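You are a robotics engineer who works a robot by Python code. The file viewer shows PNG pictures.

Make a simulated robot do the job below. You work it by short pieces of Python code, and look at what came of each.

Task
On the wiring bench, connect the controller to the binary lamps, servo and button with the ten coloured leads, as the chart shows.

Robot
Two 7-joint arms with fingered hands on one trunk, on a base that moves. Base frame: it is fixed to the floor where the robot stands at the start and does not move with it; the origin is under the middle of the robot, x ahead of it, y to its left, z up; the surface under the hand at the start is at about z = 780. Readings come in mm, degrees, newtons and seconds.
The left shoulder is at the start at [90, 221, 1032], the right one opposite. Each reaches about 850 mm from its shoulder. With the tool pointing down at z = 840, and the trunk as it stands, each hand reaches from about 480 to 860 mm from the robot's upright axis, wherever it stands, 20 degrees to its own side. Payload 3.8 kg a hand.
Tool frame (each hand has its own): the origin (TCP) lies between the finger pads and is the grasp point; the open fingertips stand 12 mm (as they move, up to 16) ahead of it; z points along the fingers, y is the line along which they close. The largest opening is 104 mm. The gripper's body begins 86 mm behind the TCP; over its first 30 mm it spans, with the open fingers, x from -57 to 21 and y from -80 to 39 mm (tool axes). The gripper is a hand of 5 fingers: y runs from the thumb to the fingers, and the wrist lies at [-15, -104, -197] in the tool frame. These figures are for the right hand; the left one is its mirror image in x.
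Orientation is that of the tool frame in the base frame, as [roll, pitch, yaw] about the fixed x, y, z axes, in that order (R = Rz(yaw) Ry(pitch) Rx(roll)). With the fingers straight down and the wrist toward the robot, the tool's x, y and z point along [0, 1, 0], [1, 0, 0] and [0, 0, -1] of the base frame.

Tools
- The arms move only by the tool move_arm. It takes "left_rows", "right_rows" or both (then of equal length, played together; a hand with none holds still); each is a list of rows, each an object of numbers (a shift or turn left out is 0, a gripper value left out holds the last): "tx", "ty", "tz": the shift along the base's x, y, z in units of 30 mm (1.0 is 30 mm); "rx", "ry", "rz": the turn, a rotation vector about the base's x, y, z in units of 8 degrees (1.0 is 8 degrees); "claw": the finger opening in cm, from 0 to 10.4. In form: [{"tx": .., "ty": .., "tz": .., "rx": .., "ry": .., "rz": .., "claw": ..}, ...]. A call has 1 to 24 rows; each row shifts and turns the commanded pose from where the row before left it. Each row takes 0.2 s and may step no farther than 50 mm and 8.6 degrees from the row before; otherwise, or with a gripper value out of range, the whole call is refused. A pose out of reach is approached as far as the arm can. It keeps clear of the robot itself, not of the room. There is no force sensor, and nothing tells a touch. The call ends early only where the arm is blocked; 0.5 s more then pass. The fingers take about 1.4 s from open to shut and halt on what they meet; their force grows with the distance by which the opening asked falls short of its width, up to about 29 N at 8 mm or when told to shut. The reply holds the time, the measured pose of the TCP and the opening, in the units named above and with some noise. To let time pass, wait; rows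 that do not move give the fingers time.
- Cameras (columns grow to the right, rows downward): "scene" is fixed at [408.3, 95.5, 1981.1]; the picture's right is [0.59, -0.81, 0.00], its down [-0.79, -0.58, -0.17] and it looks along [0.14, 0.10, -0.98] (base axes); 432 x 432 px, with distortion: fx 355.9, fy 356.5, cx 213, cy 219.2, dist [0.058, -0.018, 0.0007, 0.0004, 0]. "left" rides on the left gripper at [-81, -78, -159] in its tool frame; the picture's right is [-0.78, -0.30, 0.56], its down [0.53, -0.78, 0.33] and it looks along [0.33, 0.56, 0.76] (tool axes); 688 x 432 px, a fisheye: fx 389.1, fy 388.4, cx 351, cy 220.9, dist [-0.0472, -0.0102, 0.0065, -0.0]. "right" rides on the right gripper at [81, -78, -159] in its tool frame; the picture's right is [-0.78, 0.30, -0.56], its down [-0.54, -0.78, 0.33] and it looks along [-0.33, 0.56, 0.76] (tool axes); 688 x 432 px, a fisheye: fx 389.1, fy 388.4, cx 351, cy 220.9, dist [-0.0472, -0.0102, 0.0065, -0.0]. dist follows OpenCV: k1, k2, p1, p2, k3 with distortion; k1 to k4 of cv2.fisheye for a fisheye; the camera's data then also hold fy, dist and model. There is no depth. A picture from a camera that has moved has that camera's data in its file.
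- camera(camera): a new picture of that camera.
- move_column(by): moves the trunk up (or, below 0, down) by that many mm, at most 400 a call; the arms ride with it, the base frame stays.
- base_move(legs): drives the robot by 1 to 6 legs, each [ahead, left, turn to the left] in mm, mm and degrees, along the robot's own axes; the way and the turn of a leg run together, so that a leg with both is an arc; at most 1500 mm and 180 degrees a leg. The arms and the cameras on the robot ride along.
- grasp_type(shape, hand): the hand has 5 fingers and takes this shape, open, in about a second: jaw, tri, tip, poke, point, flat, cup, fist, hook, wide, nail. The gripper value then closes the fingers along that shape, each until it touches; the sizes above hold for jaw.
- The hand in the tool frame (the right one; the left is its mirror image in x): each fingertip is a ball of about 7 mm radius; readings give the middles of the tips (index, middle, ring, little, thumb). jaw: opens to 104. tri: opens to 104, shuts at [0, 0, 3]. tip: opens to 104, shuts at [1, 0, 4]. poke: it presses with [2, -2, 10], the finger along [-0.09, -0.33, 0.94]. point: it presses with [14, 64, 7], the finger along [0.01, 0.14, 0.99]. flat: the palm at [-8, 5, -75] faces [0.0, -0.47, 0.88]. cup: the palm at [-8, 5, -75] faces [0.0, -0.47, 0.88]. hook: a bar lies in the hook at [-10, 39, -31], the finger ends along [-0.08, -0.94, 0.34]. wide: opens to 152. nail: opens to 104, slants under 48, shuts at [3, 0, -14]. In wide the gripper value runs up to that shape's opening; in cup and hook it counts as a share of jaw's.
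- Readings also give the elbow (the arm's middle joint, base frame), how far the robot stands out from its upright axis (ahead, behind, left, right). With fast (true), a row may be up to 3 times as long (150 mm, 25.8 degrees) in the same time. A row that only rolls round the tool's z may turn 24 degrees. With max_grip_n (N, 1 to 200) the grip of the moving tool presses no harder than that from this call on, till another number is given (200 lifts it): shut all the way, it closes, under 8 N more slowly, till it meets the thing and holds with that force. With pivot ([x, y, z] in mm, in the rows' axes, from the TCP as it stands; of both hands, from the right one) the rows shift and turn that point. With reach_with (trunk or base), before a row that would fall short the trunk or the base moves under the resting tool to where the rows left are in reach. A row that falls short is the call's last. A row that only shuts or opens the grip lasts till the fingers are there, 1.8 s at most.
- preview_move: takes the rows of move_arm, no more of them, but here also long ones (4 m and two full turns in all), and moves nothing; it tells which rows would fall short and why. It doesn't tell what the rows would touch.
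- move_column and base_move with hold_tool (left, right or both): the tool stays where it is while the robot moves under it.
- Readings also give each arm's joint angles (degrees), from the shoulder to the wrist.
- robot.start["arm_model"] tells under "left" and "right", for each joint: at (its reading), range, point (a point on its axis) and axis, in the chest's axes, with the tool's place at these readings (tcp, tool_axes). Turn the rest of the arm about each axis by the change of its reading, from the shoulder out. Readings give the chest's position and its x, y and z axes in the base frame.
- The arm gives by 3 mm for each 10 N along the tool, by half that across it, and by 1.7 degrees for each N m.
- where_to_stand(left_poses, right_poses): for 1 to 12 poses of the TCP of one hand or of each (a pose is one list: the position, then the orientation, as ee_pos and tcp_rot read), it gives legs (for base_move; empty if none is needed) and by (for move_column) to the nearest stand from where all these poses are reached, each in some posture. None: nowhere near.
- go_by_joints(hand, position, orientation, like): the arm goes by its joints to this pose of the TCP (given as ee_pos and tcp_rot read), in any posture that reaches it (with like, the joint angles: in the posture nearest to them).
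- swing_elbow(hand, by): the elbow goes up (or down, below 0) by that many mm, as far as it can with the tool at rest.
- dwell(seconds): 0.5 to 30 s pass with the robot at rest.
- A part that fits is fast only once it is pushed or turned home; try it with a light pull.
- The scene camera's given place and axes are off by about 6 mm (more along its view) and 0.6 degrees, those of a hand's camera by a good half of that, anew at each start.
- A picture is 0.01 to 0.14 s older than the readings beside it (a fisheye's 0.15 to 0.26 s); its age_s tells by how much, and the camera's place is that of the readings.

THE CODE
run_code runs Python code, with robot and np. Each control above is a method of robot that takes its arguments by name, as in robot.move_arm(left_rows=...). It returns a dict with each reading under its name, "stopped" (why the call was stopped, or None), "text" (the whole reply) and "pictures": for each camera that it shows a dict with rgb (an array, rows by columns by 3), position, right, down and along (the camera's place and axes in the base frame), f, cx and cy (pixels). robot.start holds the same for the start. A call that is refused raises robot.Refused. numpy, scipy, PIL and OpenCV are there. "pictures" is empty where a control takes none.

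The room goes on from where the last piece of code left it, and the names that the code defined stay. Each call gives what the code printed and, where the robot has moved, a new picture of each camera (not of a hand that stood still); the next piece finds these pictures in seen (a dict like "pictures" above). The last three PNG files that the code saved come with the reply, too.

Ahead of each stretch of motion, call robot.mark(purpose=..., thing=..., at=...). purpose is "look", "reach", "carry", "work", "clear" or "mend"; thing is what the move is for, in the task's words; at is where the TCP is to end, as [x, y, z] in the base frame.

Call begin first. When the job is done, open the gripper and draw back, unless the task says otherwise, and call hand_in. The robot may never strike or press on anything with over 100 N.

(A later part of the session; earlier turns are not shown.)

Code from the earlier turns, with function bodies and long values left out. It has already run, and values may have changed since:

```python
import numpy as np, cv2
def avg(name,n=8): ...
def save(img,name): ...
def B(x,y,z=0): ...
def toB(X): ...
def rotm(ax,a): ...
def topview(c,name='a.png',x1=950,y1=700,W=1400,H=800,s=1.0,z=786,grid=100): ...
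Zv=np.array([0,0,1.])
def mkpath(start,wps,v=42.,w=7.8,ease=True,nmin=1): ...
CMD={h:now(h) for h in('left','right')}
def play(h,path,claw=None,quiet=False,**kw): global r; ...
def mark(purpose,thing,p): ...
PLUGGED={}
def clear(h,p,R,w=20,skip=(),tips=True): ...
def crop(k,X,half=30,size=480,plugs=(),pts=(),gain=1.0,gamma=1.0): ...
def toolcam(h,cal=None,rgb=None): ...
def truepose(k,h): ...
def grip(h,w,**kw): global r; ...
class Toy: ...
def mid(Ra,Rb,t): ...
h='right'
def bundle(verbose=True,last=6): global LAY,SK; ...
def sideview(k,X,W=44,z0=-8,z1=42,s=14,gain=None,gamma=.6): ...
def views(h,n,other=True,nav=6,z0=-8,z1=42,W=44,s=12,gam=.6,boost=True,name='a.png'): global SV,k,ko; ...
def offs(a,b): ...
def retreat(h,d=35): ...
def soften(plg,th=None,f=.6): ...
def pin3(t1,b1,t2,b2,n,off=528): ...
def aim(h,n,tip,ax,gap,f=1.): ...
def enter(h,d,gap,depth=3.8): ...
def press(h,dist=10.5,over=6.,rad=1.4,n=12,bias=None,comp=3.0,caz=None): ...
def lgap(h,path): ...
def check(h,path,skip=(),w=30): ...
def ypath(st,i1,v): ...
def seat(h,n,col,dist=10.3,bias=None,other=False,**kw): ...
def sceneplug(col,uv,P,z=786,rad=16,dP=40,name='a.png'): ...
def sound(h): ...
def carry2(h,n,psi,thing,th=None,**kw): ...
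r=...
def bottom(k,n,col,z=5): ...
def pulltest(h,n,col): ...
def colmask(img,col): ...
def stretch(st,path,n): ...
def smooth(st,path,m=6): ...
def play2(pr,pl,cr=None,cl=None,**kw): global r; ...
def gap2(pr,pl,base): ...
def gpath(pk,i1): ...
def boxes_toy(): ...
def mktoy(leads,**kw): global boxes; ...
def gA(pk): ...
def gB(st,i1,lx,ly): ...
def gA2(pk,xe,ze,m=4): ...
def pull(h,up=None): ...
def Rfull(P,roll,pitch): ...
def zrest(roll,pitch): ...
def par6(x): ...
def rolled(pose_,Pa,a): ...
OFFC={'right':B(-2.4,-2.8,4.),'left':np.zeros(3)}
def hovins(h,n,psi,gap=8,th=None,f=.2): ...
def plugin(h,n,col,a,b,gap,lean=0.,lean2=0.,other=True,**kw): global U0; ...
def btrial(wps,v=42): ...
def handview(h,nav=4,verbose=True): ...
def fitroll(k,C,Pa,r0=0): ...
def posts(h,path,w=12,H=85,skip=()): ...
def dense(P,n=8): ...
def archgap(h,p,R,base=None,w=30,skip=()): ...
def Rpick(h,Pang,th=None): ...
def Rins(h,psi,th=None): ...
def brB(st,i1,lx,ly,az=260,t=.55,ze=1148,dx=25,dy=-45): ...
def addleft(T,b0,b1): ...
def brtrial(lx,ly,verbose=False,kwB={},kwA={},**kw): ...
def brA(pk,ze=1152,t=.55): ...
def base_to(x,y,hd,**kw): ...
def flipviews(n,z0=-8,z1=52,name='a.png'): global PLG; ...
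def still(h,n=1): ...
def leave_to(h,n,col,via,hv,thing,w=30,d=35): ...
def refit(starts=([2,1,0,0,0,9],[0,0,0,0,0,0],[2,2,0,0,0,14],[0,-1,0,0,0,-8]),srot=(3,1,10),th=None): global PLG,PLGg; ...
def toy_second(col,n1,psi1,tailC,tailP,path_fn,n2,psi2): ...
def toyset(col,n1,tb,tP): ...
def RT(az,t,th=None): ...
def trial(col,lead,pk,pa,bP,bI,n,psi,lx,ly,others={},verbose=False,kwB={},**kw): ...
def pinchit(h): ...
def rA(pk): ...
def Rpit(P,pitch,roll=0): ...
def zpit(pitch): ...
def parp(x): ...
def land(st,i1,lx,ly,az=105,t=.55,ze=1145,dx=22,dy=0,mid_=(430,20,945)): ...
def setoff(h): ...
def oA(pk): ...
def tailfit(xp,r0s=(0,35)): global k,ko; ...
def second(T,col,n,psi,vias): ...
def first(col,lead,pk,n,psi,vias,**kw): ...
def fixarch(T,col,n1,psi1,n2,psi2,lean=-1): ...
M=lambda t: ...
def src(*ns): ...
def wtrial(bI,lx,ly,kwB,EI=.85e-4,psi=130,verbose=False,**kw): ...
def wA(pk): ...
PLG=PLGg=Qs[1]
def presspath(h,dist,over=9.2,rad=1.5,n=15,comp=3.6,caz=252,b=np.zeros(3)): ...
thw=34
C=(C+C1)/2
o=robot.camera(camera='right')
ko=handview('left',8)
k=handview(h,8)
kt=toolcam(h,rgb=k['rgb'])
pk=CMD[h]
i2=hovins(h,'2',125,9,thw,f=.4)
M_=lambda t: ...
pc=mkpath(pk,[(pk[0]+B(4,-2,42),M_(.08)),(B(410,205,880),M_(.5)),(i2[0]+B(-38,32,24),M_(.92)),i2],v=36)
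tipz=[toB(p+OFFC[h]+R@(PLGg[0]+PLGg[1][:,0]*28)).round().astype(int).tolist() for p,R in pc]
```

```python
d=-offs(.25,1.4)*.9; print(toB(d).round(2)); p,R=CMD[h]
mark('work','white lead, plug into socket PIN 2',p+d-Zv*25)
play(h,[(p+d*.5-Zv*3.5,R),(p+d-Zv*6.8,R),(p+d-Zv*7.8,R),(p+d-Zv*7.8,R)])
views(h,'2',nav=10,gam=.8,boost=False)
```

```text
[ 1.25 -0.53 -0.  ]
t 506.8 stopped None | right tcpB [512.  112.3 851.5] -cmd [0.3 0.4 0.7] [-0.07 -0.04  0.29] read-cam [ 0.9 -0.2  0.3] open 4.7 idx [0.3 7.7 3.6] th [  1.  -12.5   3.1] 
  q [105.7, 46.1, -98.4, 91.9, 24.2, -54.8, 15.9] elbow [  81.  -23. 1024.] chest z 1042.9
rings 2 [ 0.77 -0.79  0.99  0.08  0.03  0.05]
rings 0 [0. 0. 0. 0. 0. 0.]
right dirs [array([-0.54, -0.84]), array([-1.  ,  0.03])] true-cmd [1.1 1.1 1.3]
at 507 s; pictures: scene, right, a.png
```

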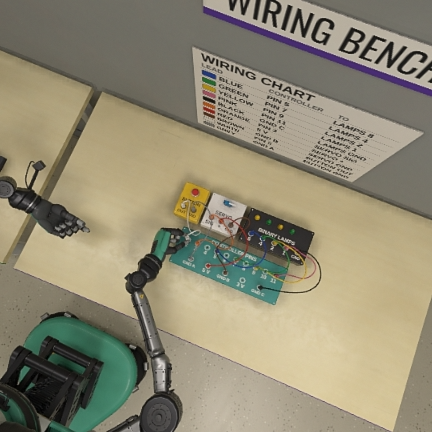

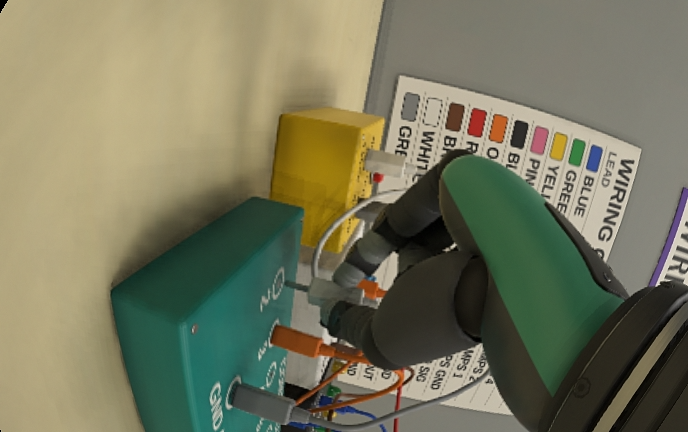

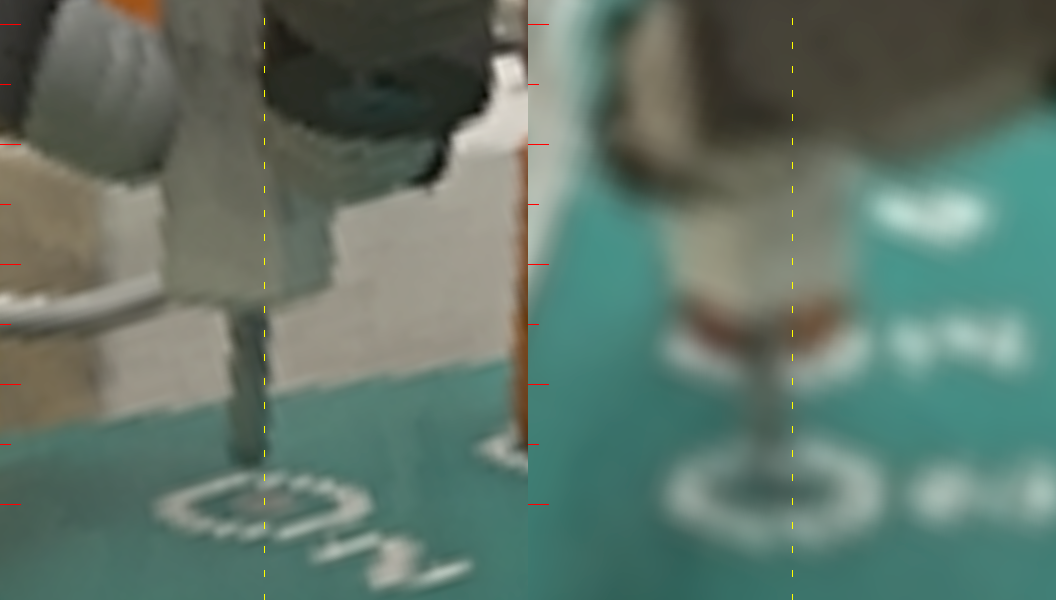

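```python
d=-offs(-1.3,-.8)*.9; print(toB(d).round(2)); U0=(truepose(k,h)[0]-CMD[h][0])[2]
p,R=CMD[h]
play(h,[(p+d-Zv*.8,R),(p+d-Zv*2.0,R),(p+d-Zv*4.6,R),(p+d-Zv*7.4,R),(p+d-Zv*7.4,R)])
views(h,'2',nav=10,gam=.8,boost=False)
```

```text
[-0.75 -0.91 -0.  ]
t 507.9 stopped None | right tcpB [511.5 111.2 843.6] -cmd [0.4 0.2 0.1] [ 0.   -0.06  0.24] read-cam [ 0.7 -1.1  1.2] open 4.7 idx [0.3 7.7 3.6] th [  1.  -12.5   3.1] 
  q [104.8, 46.2, -98.5, 91.9, 23.1, -54.5, 16.7] elbow [  80.  -22. 1019.] chest z 1042.9
rings 2 [ 1.44 -0.28  0.42  0.04  0.06 -0.01]
rings 0 [0. 0. 0. 0. 0. 0.]
right dirs [array([-0.54, -0.84]), array([-1.  ,  0.03])] true-cmd [0.6 0.8 1.9]
at 509 s; pictures: scene, right, a.png
```

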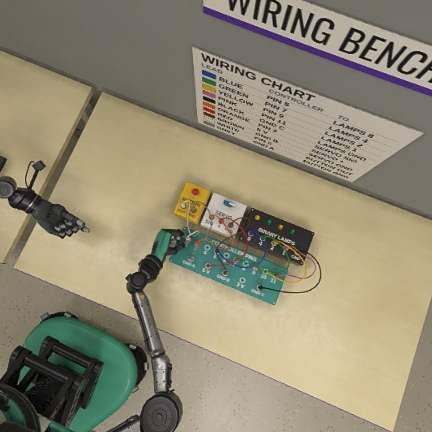

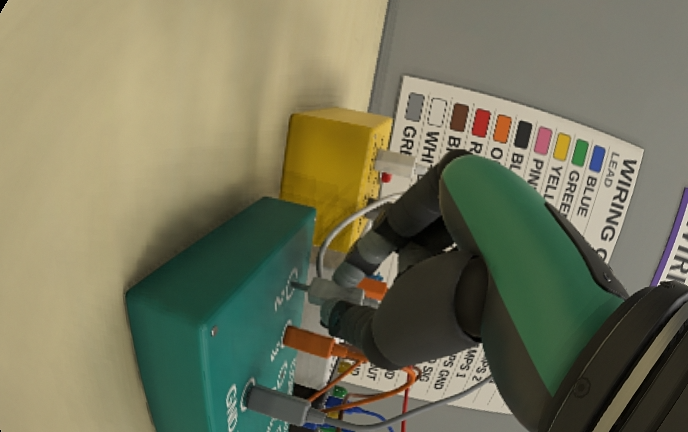

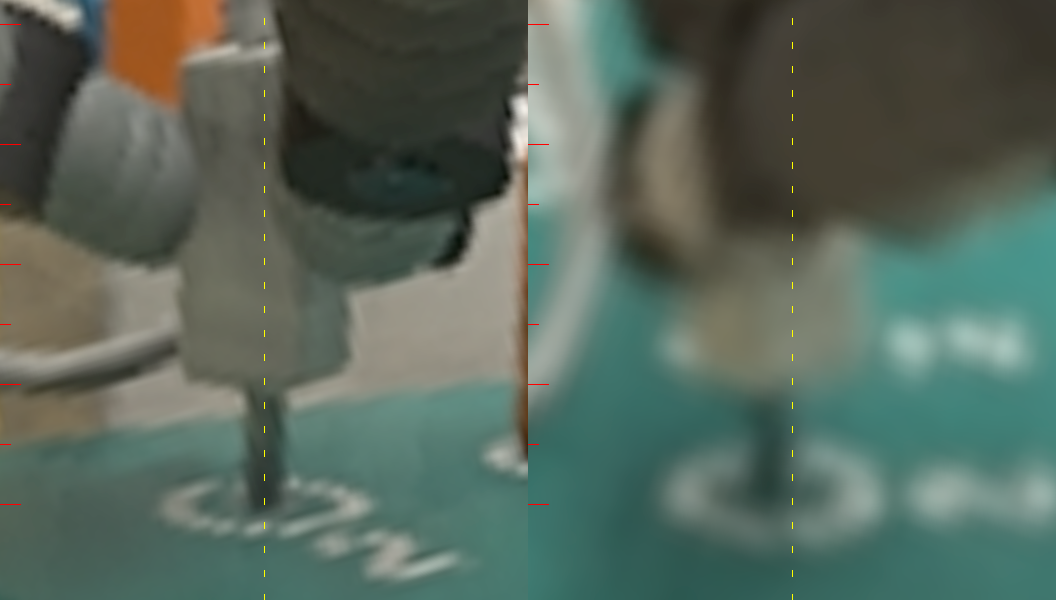

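```python
pp=presspath(h,10.9); play(h,pp+[pp[-1]])
views(h,'2',nav=10,gam=.8,boost=False)
a0=sideview(k,SK['2']*.5+SK['3']*.5,84,-10,40,11,gamma=.8)[0]; save(a0,'b.png')
```

```text
t 511.9 stopped None | right tcpB [509.8 110.6 832.6] -cmd [-0.1  3.1  9.3] [-0.04 -0.67  0.37] read-cam [ 2.1  1.9 -0.6] open 3.5 idx [1.5 9.  4.6] th [  0.5 -10.6   1.8] 
  q [103.2, 45.9, -99.4, 91.3, 20.3, -53.3, 19.1] elbow [  76.  -22. 1016.] chest z 1044.1
rings 0 [0. 0. 0. 0. 0. 0.]
rings 0 [0. 0. 0. 0. 0. 0.]
right dirs [array([-0.52, -0.85]), array([-1.  ,  0.03])] true-cmd [-0.5  1.7  5.1]
at 512 s; pictures: scene, right, a.png, b.png
```

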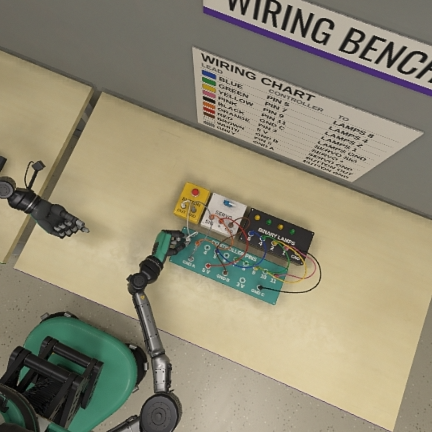

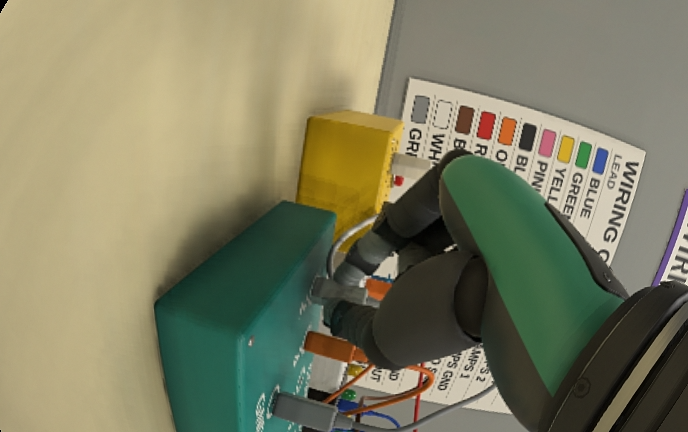

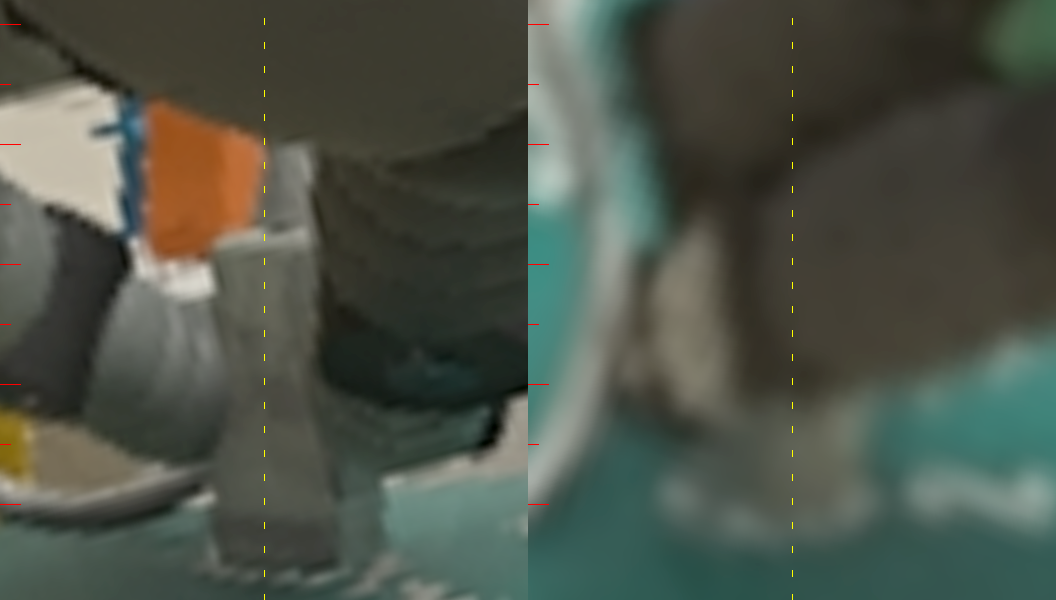

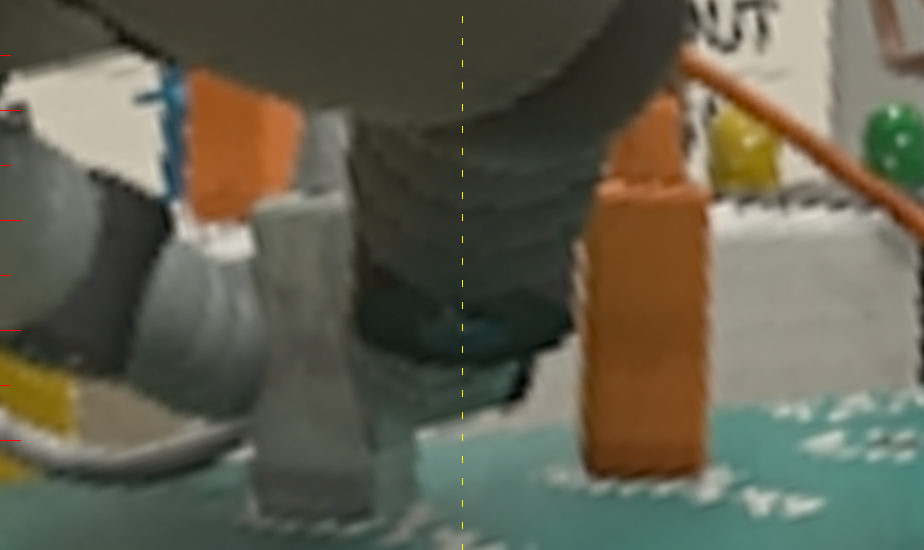

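```python
pull(h,up=13.7); still(h)
views(h,'2',nav=10,gam=.8,boost=False)
a1=sideview(k,SK['2']*.5+SK['3']*.5,84,-10,40,11,gamma=.8)[0]; save(np.vstack([a0,a1]),'b.png')
```

```text
t 512.8 stopped None | right tcpB [511.1 110.1 836.1] -cmd [ 0.7  0.4 -1. ] [0.12 0.28 0.3 ] read-cam [1.  0.9 0.5] open 3.5 idx [0.8 8.2 4.3] th [  2.6 -12.3   3. ] 
  q [103.9, 46.0, -99.0, 91.5, 22.2, -53.8, 17.6] elbow [  76.  -21. 1018.] chest z 1044.1
rings 0 [0. 0. 0. 0. 0. 0.]
rings 0 [0. 0. 0. 0. 0. 0.]
right dirs [array([-0.53, -0.85]), array([-1.  ,  0.03])] true-cmd [-0.   0.2  0.2]
at 513 s; pictures: scene, right, a.png, b.png
```

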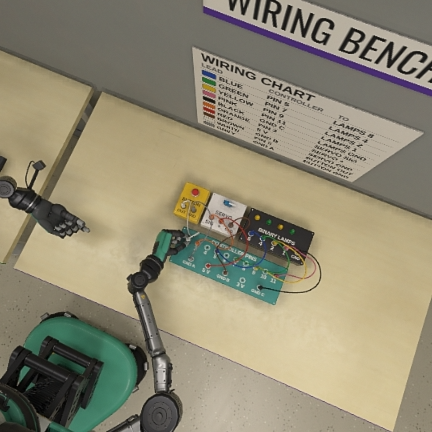

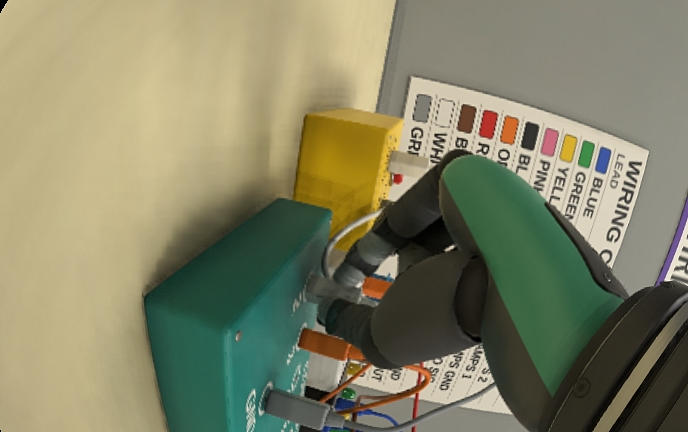

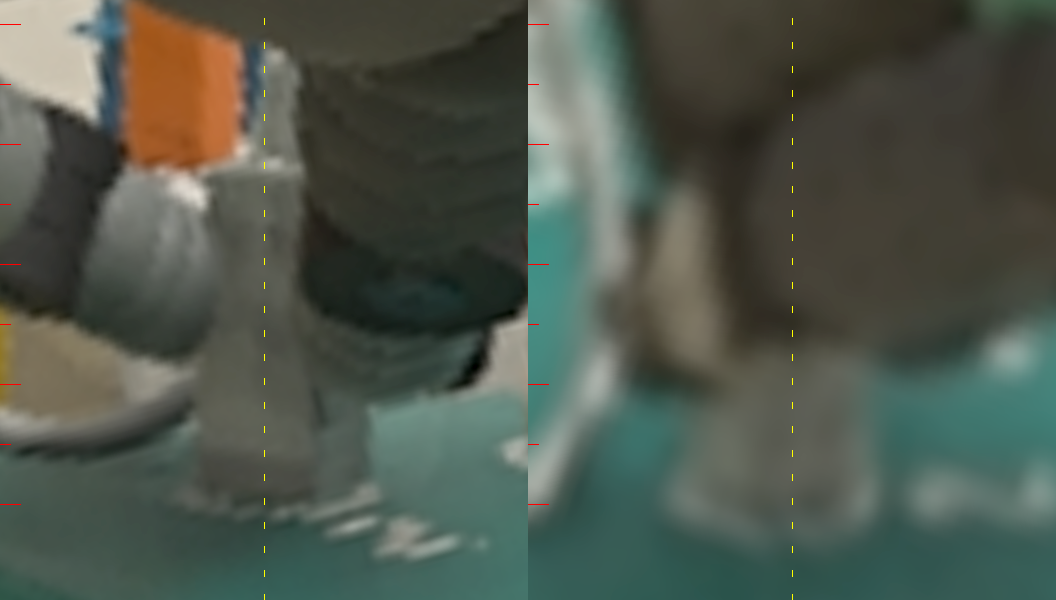

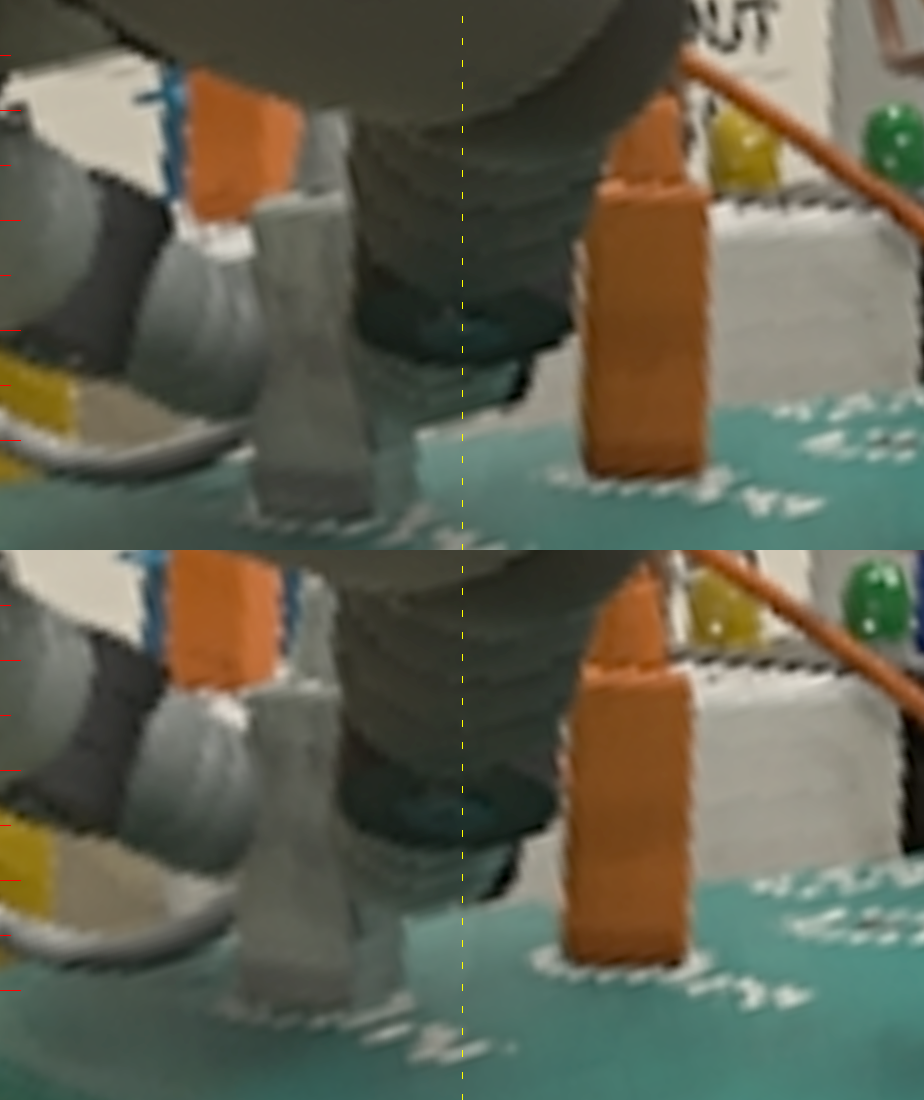

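```python
rt=retreat(h,40); fin=(B(385,165,915),rotm([0,0,1],np.radians(-6))@rt[1])
path=mkpath(CMD[h],[rt,(B(440,152,868),mid(rt[1],fin[1],.4)),fin],v=38)
print([(toB(p).round().astype(int).tolist(),clear(h,p,R,30,skip=('2',))[0],archgap(h,p,R)[0][:2]) for p,R in path])
if check(h,path,skip=('2',)) and lgap(h,path)>40:
    PLUGGED['2']='white'; mark('clear','white lead, plug in socket PIN 2',fin[0]); grip(h,30); play(h,path+[path[-1]],claw=45)
    ks=avg('scene',10); topview(ks,'a.png',x1=740,y1=260,W=660,H=380,s=2.2,grid=50)
```

```text
[([505, 121, 850], (24.7, 'ctrl', 5), (31, 'orange')), ([482, 141, 865], (39.7, 'ctrl', 5), (44, 'grey')), ([447, 150, 867], (42.0, 'ctrl', 5), (60, 'grey')), ([415, 158, 880], (62.1, 'ctrl', 5), (87, 'grey')), ([391, 164, 906], (89.7, 'ctrl', 0), (106, 'grey')), ([385, 165, 915], (99.2, 'ctrl', 0), (112, 'grey'))]
rows 6 clear (24.7, 'ctrl', 5, 0) other arm 138 margin 23
every row is in reach
t 514.9 stopped None | right tcpB [511.2 109.4 837.6] -cmd [ 0.7 -0.3  0.5] [0.05 0.12 0.25] read-cam [ 0.8 -0.8  1.1] open 30.2 idx [ 0.1 22.7  4.7] th [  0.6 -22.6   3.7] 
  q [104.0, 46.0, -98.9, 91.4, 22.2, -53.9, 17.6] elbow [  81.  -23. 1021.] chest z 1044.4
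t 516.8 stopped None | right tcpB [384.6 164.8 915.3] -cmd [-0.4 -0.2  0.3] [0.18 0.01 0.05] read-cam [ 0.5 -0.1 -0.9] open 42.6 idx [ 0.1 29.4  4. ] th [ -0.2 -29.7   2.7] 
  q [112.7, 51.4, -95.5, 121.2, 28.4, -84.2, 23.5] elbow [  59.  -41. 1049.] chest z 1040.9
at 517 s; pictures: scene, right, a.png
```

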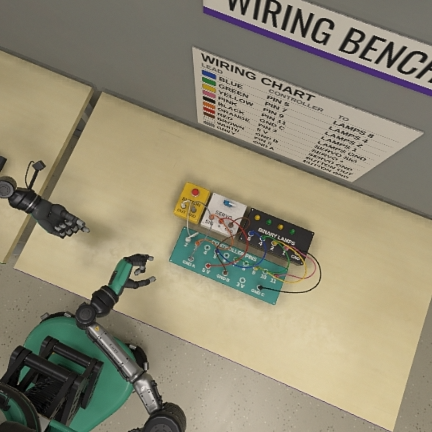

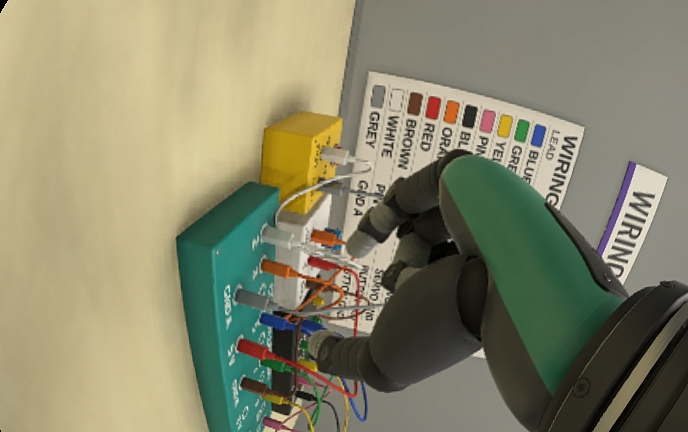

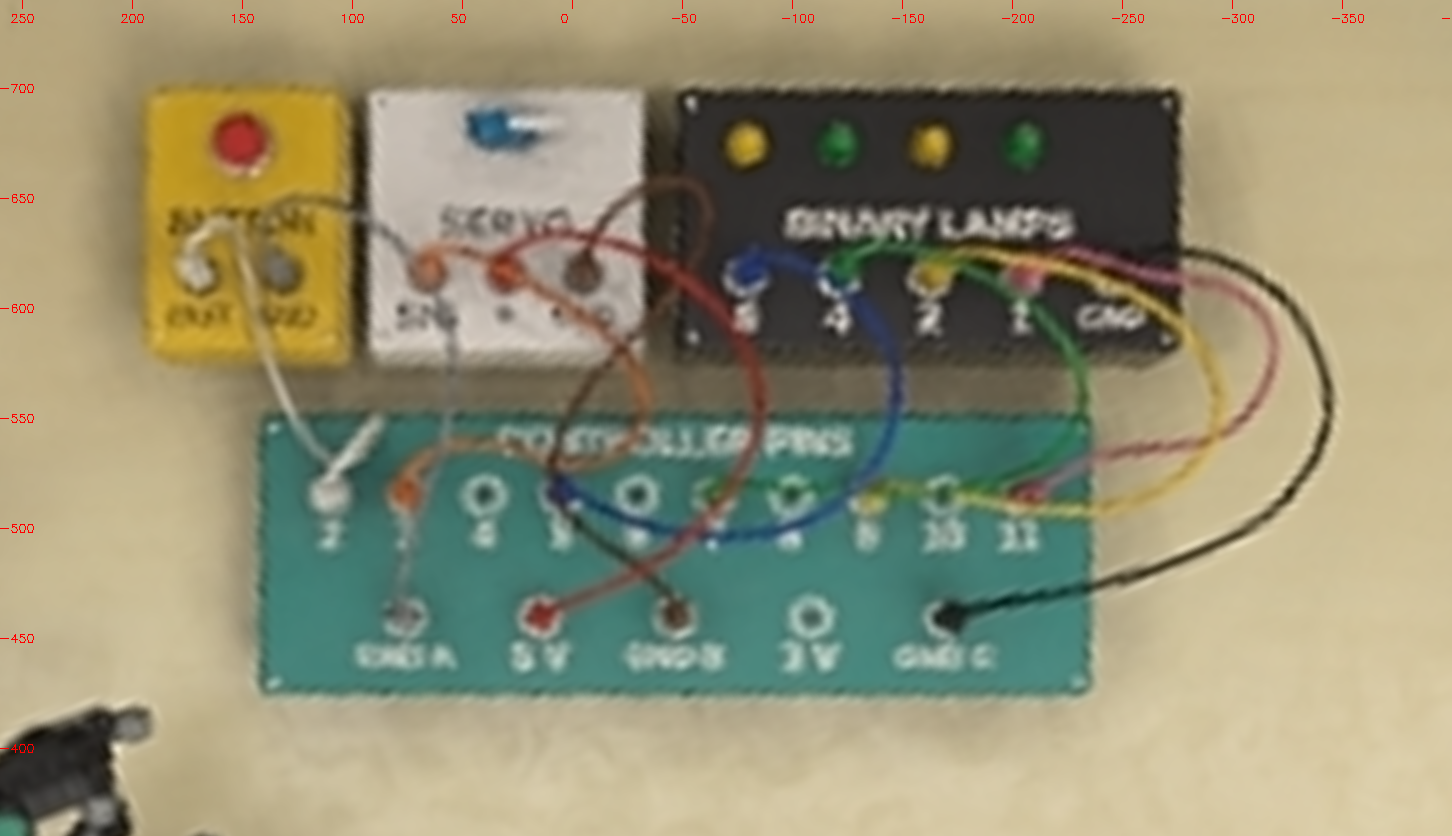

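```python
k=handview(h,14); ko=handview('left',14)
a=sideview(k,B(520,20,816),330,-35,115,4.6,gamma=.75)[0]; b=sideview(ko,B(540,80,816),260,-35,140,4.6,gamma=.9)[0]
save(a,'a.png'); save(b,'b.png')
im=cv2.resize(ks['rgb'][40:215,185:430],None,fx=5,fy=5,interpolation=cv2.INTER_CUBIC); save(im,'c.png')
print(PLUGGED)
```

```text
rings 0 [0. 0. 0. 0. 0. 0.]
rings 0 [0. 0. 0. 0. 0. 0.]
{'LG': 'black', 'L1': 'pink', '11': 'pink', 'L2': 'yellow', '9': 'yellow', 'GC': 'black', 'L4': 'green', '7': 'green', 'L8': 'blue', '5': 'blue', 'GB': 'brown', 'sGND': 'brown', 's+': 'red', '5V': 'red', 'sSIG': 'orange', '3': 'orange', 'GA': 'grey', 'bGND': 'grey', 'bOUT': 'white', '2': 'white'}
at 517 s; pictures: a.png, b.png, c.png
```

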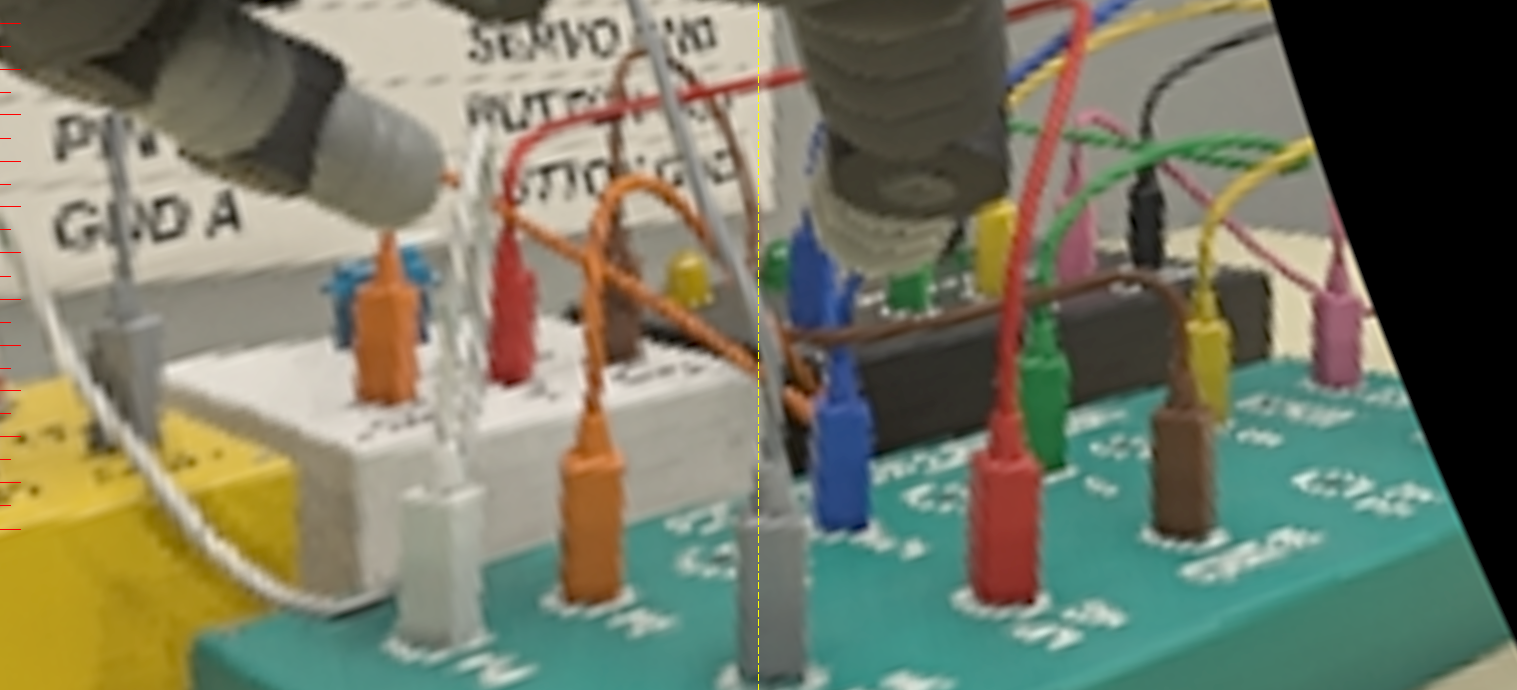

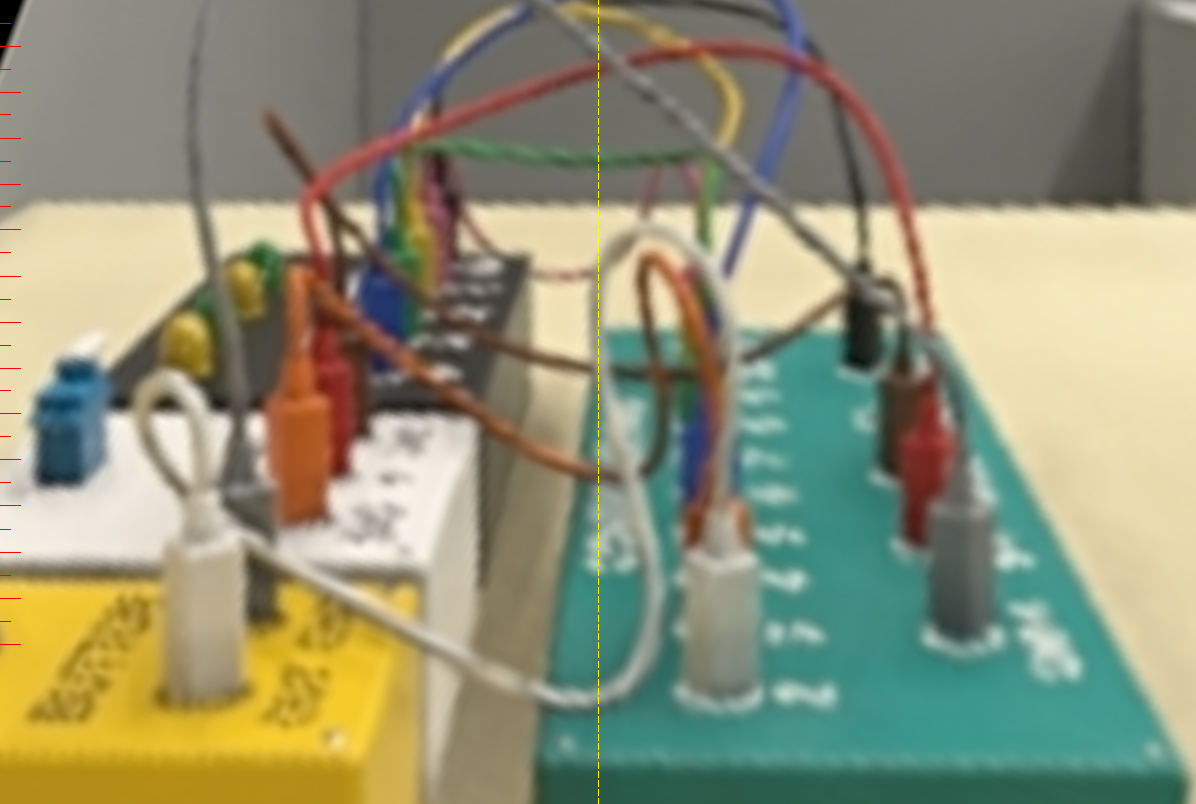

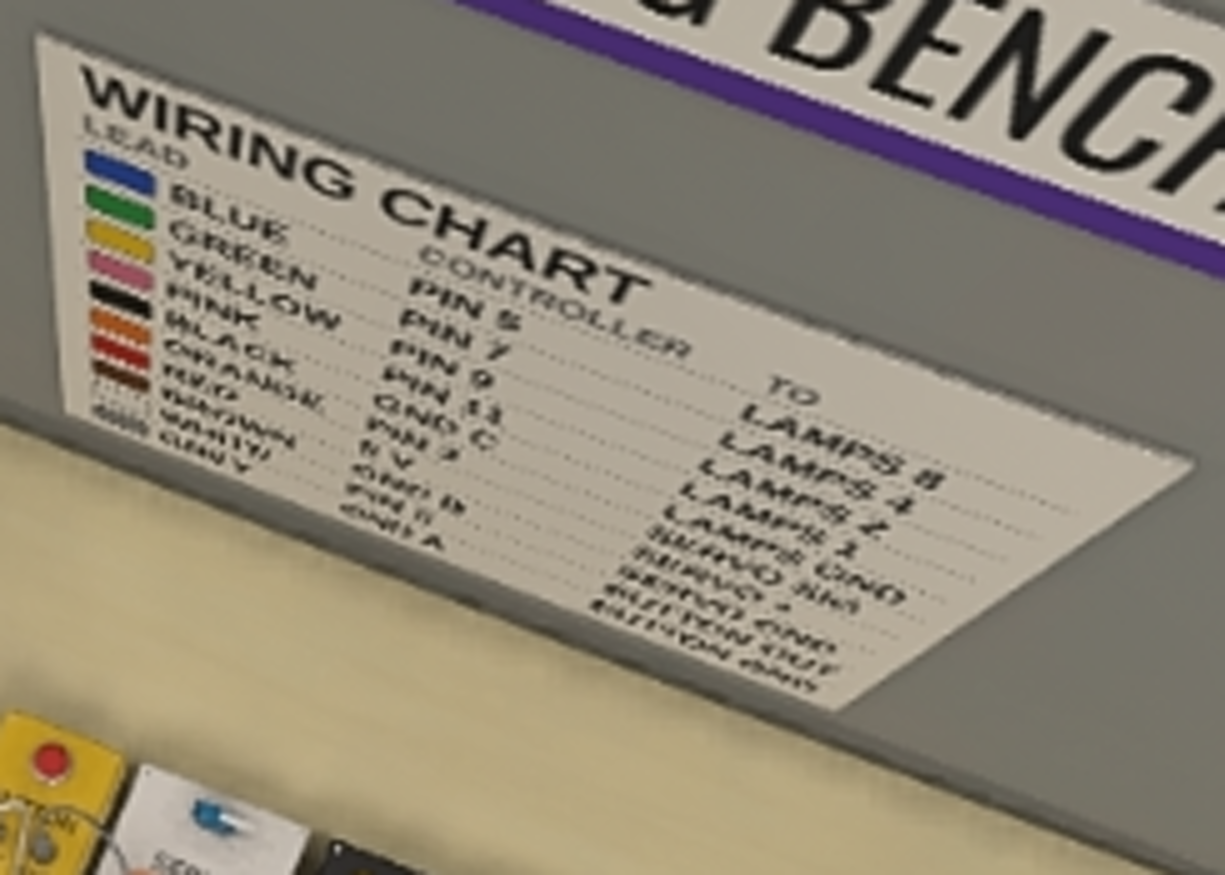

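```python
s0=robot.start['pictures']['scene']
a=topview(s0,None,x1=740,y1=260,W=660,H=380,s=1.5,grid=50); b=topview(ks,None,x1=740,y1=260,W=660,H=380,s=1.5,grid=50)
save(np.vstack([a,b]),'a.png'); save(np.hstack([s0['rgb'],ks['rgb']]),'b.png')
```

```text
at 517 s; pictures: a.png, b.png
```

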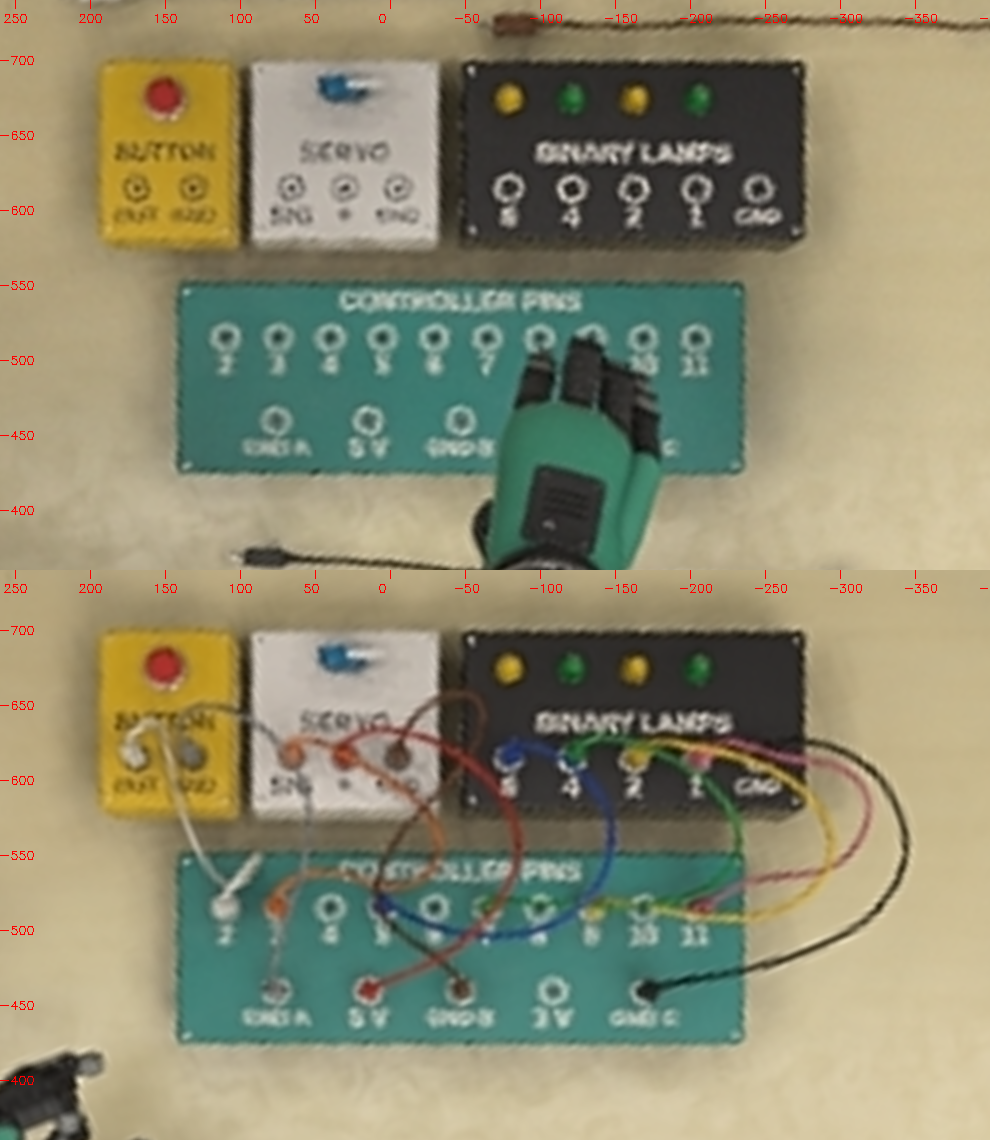

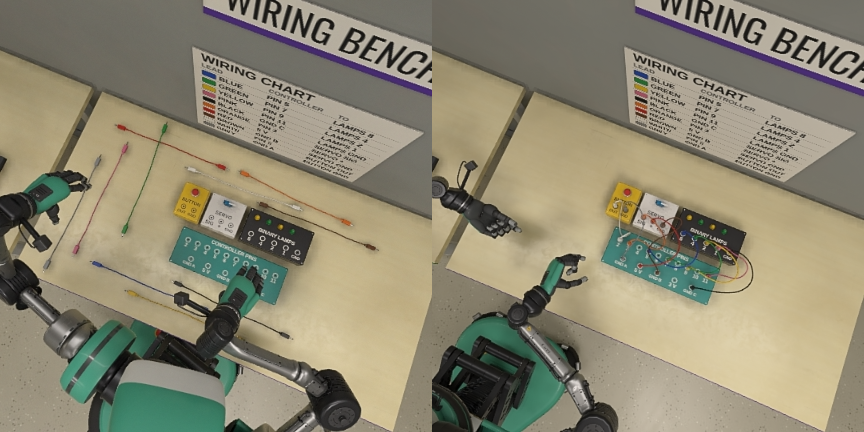

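Request:
hand_in()

```text
Handed in.
```

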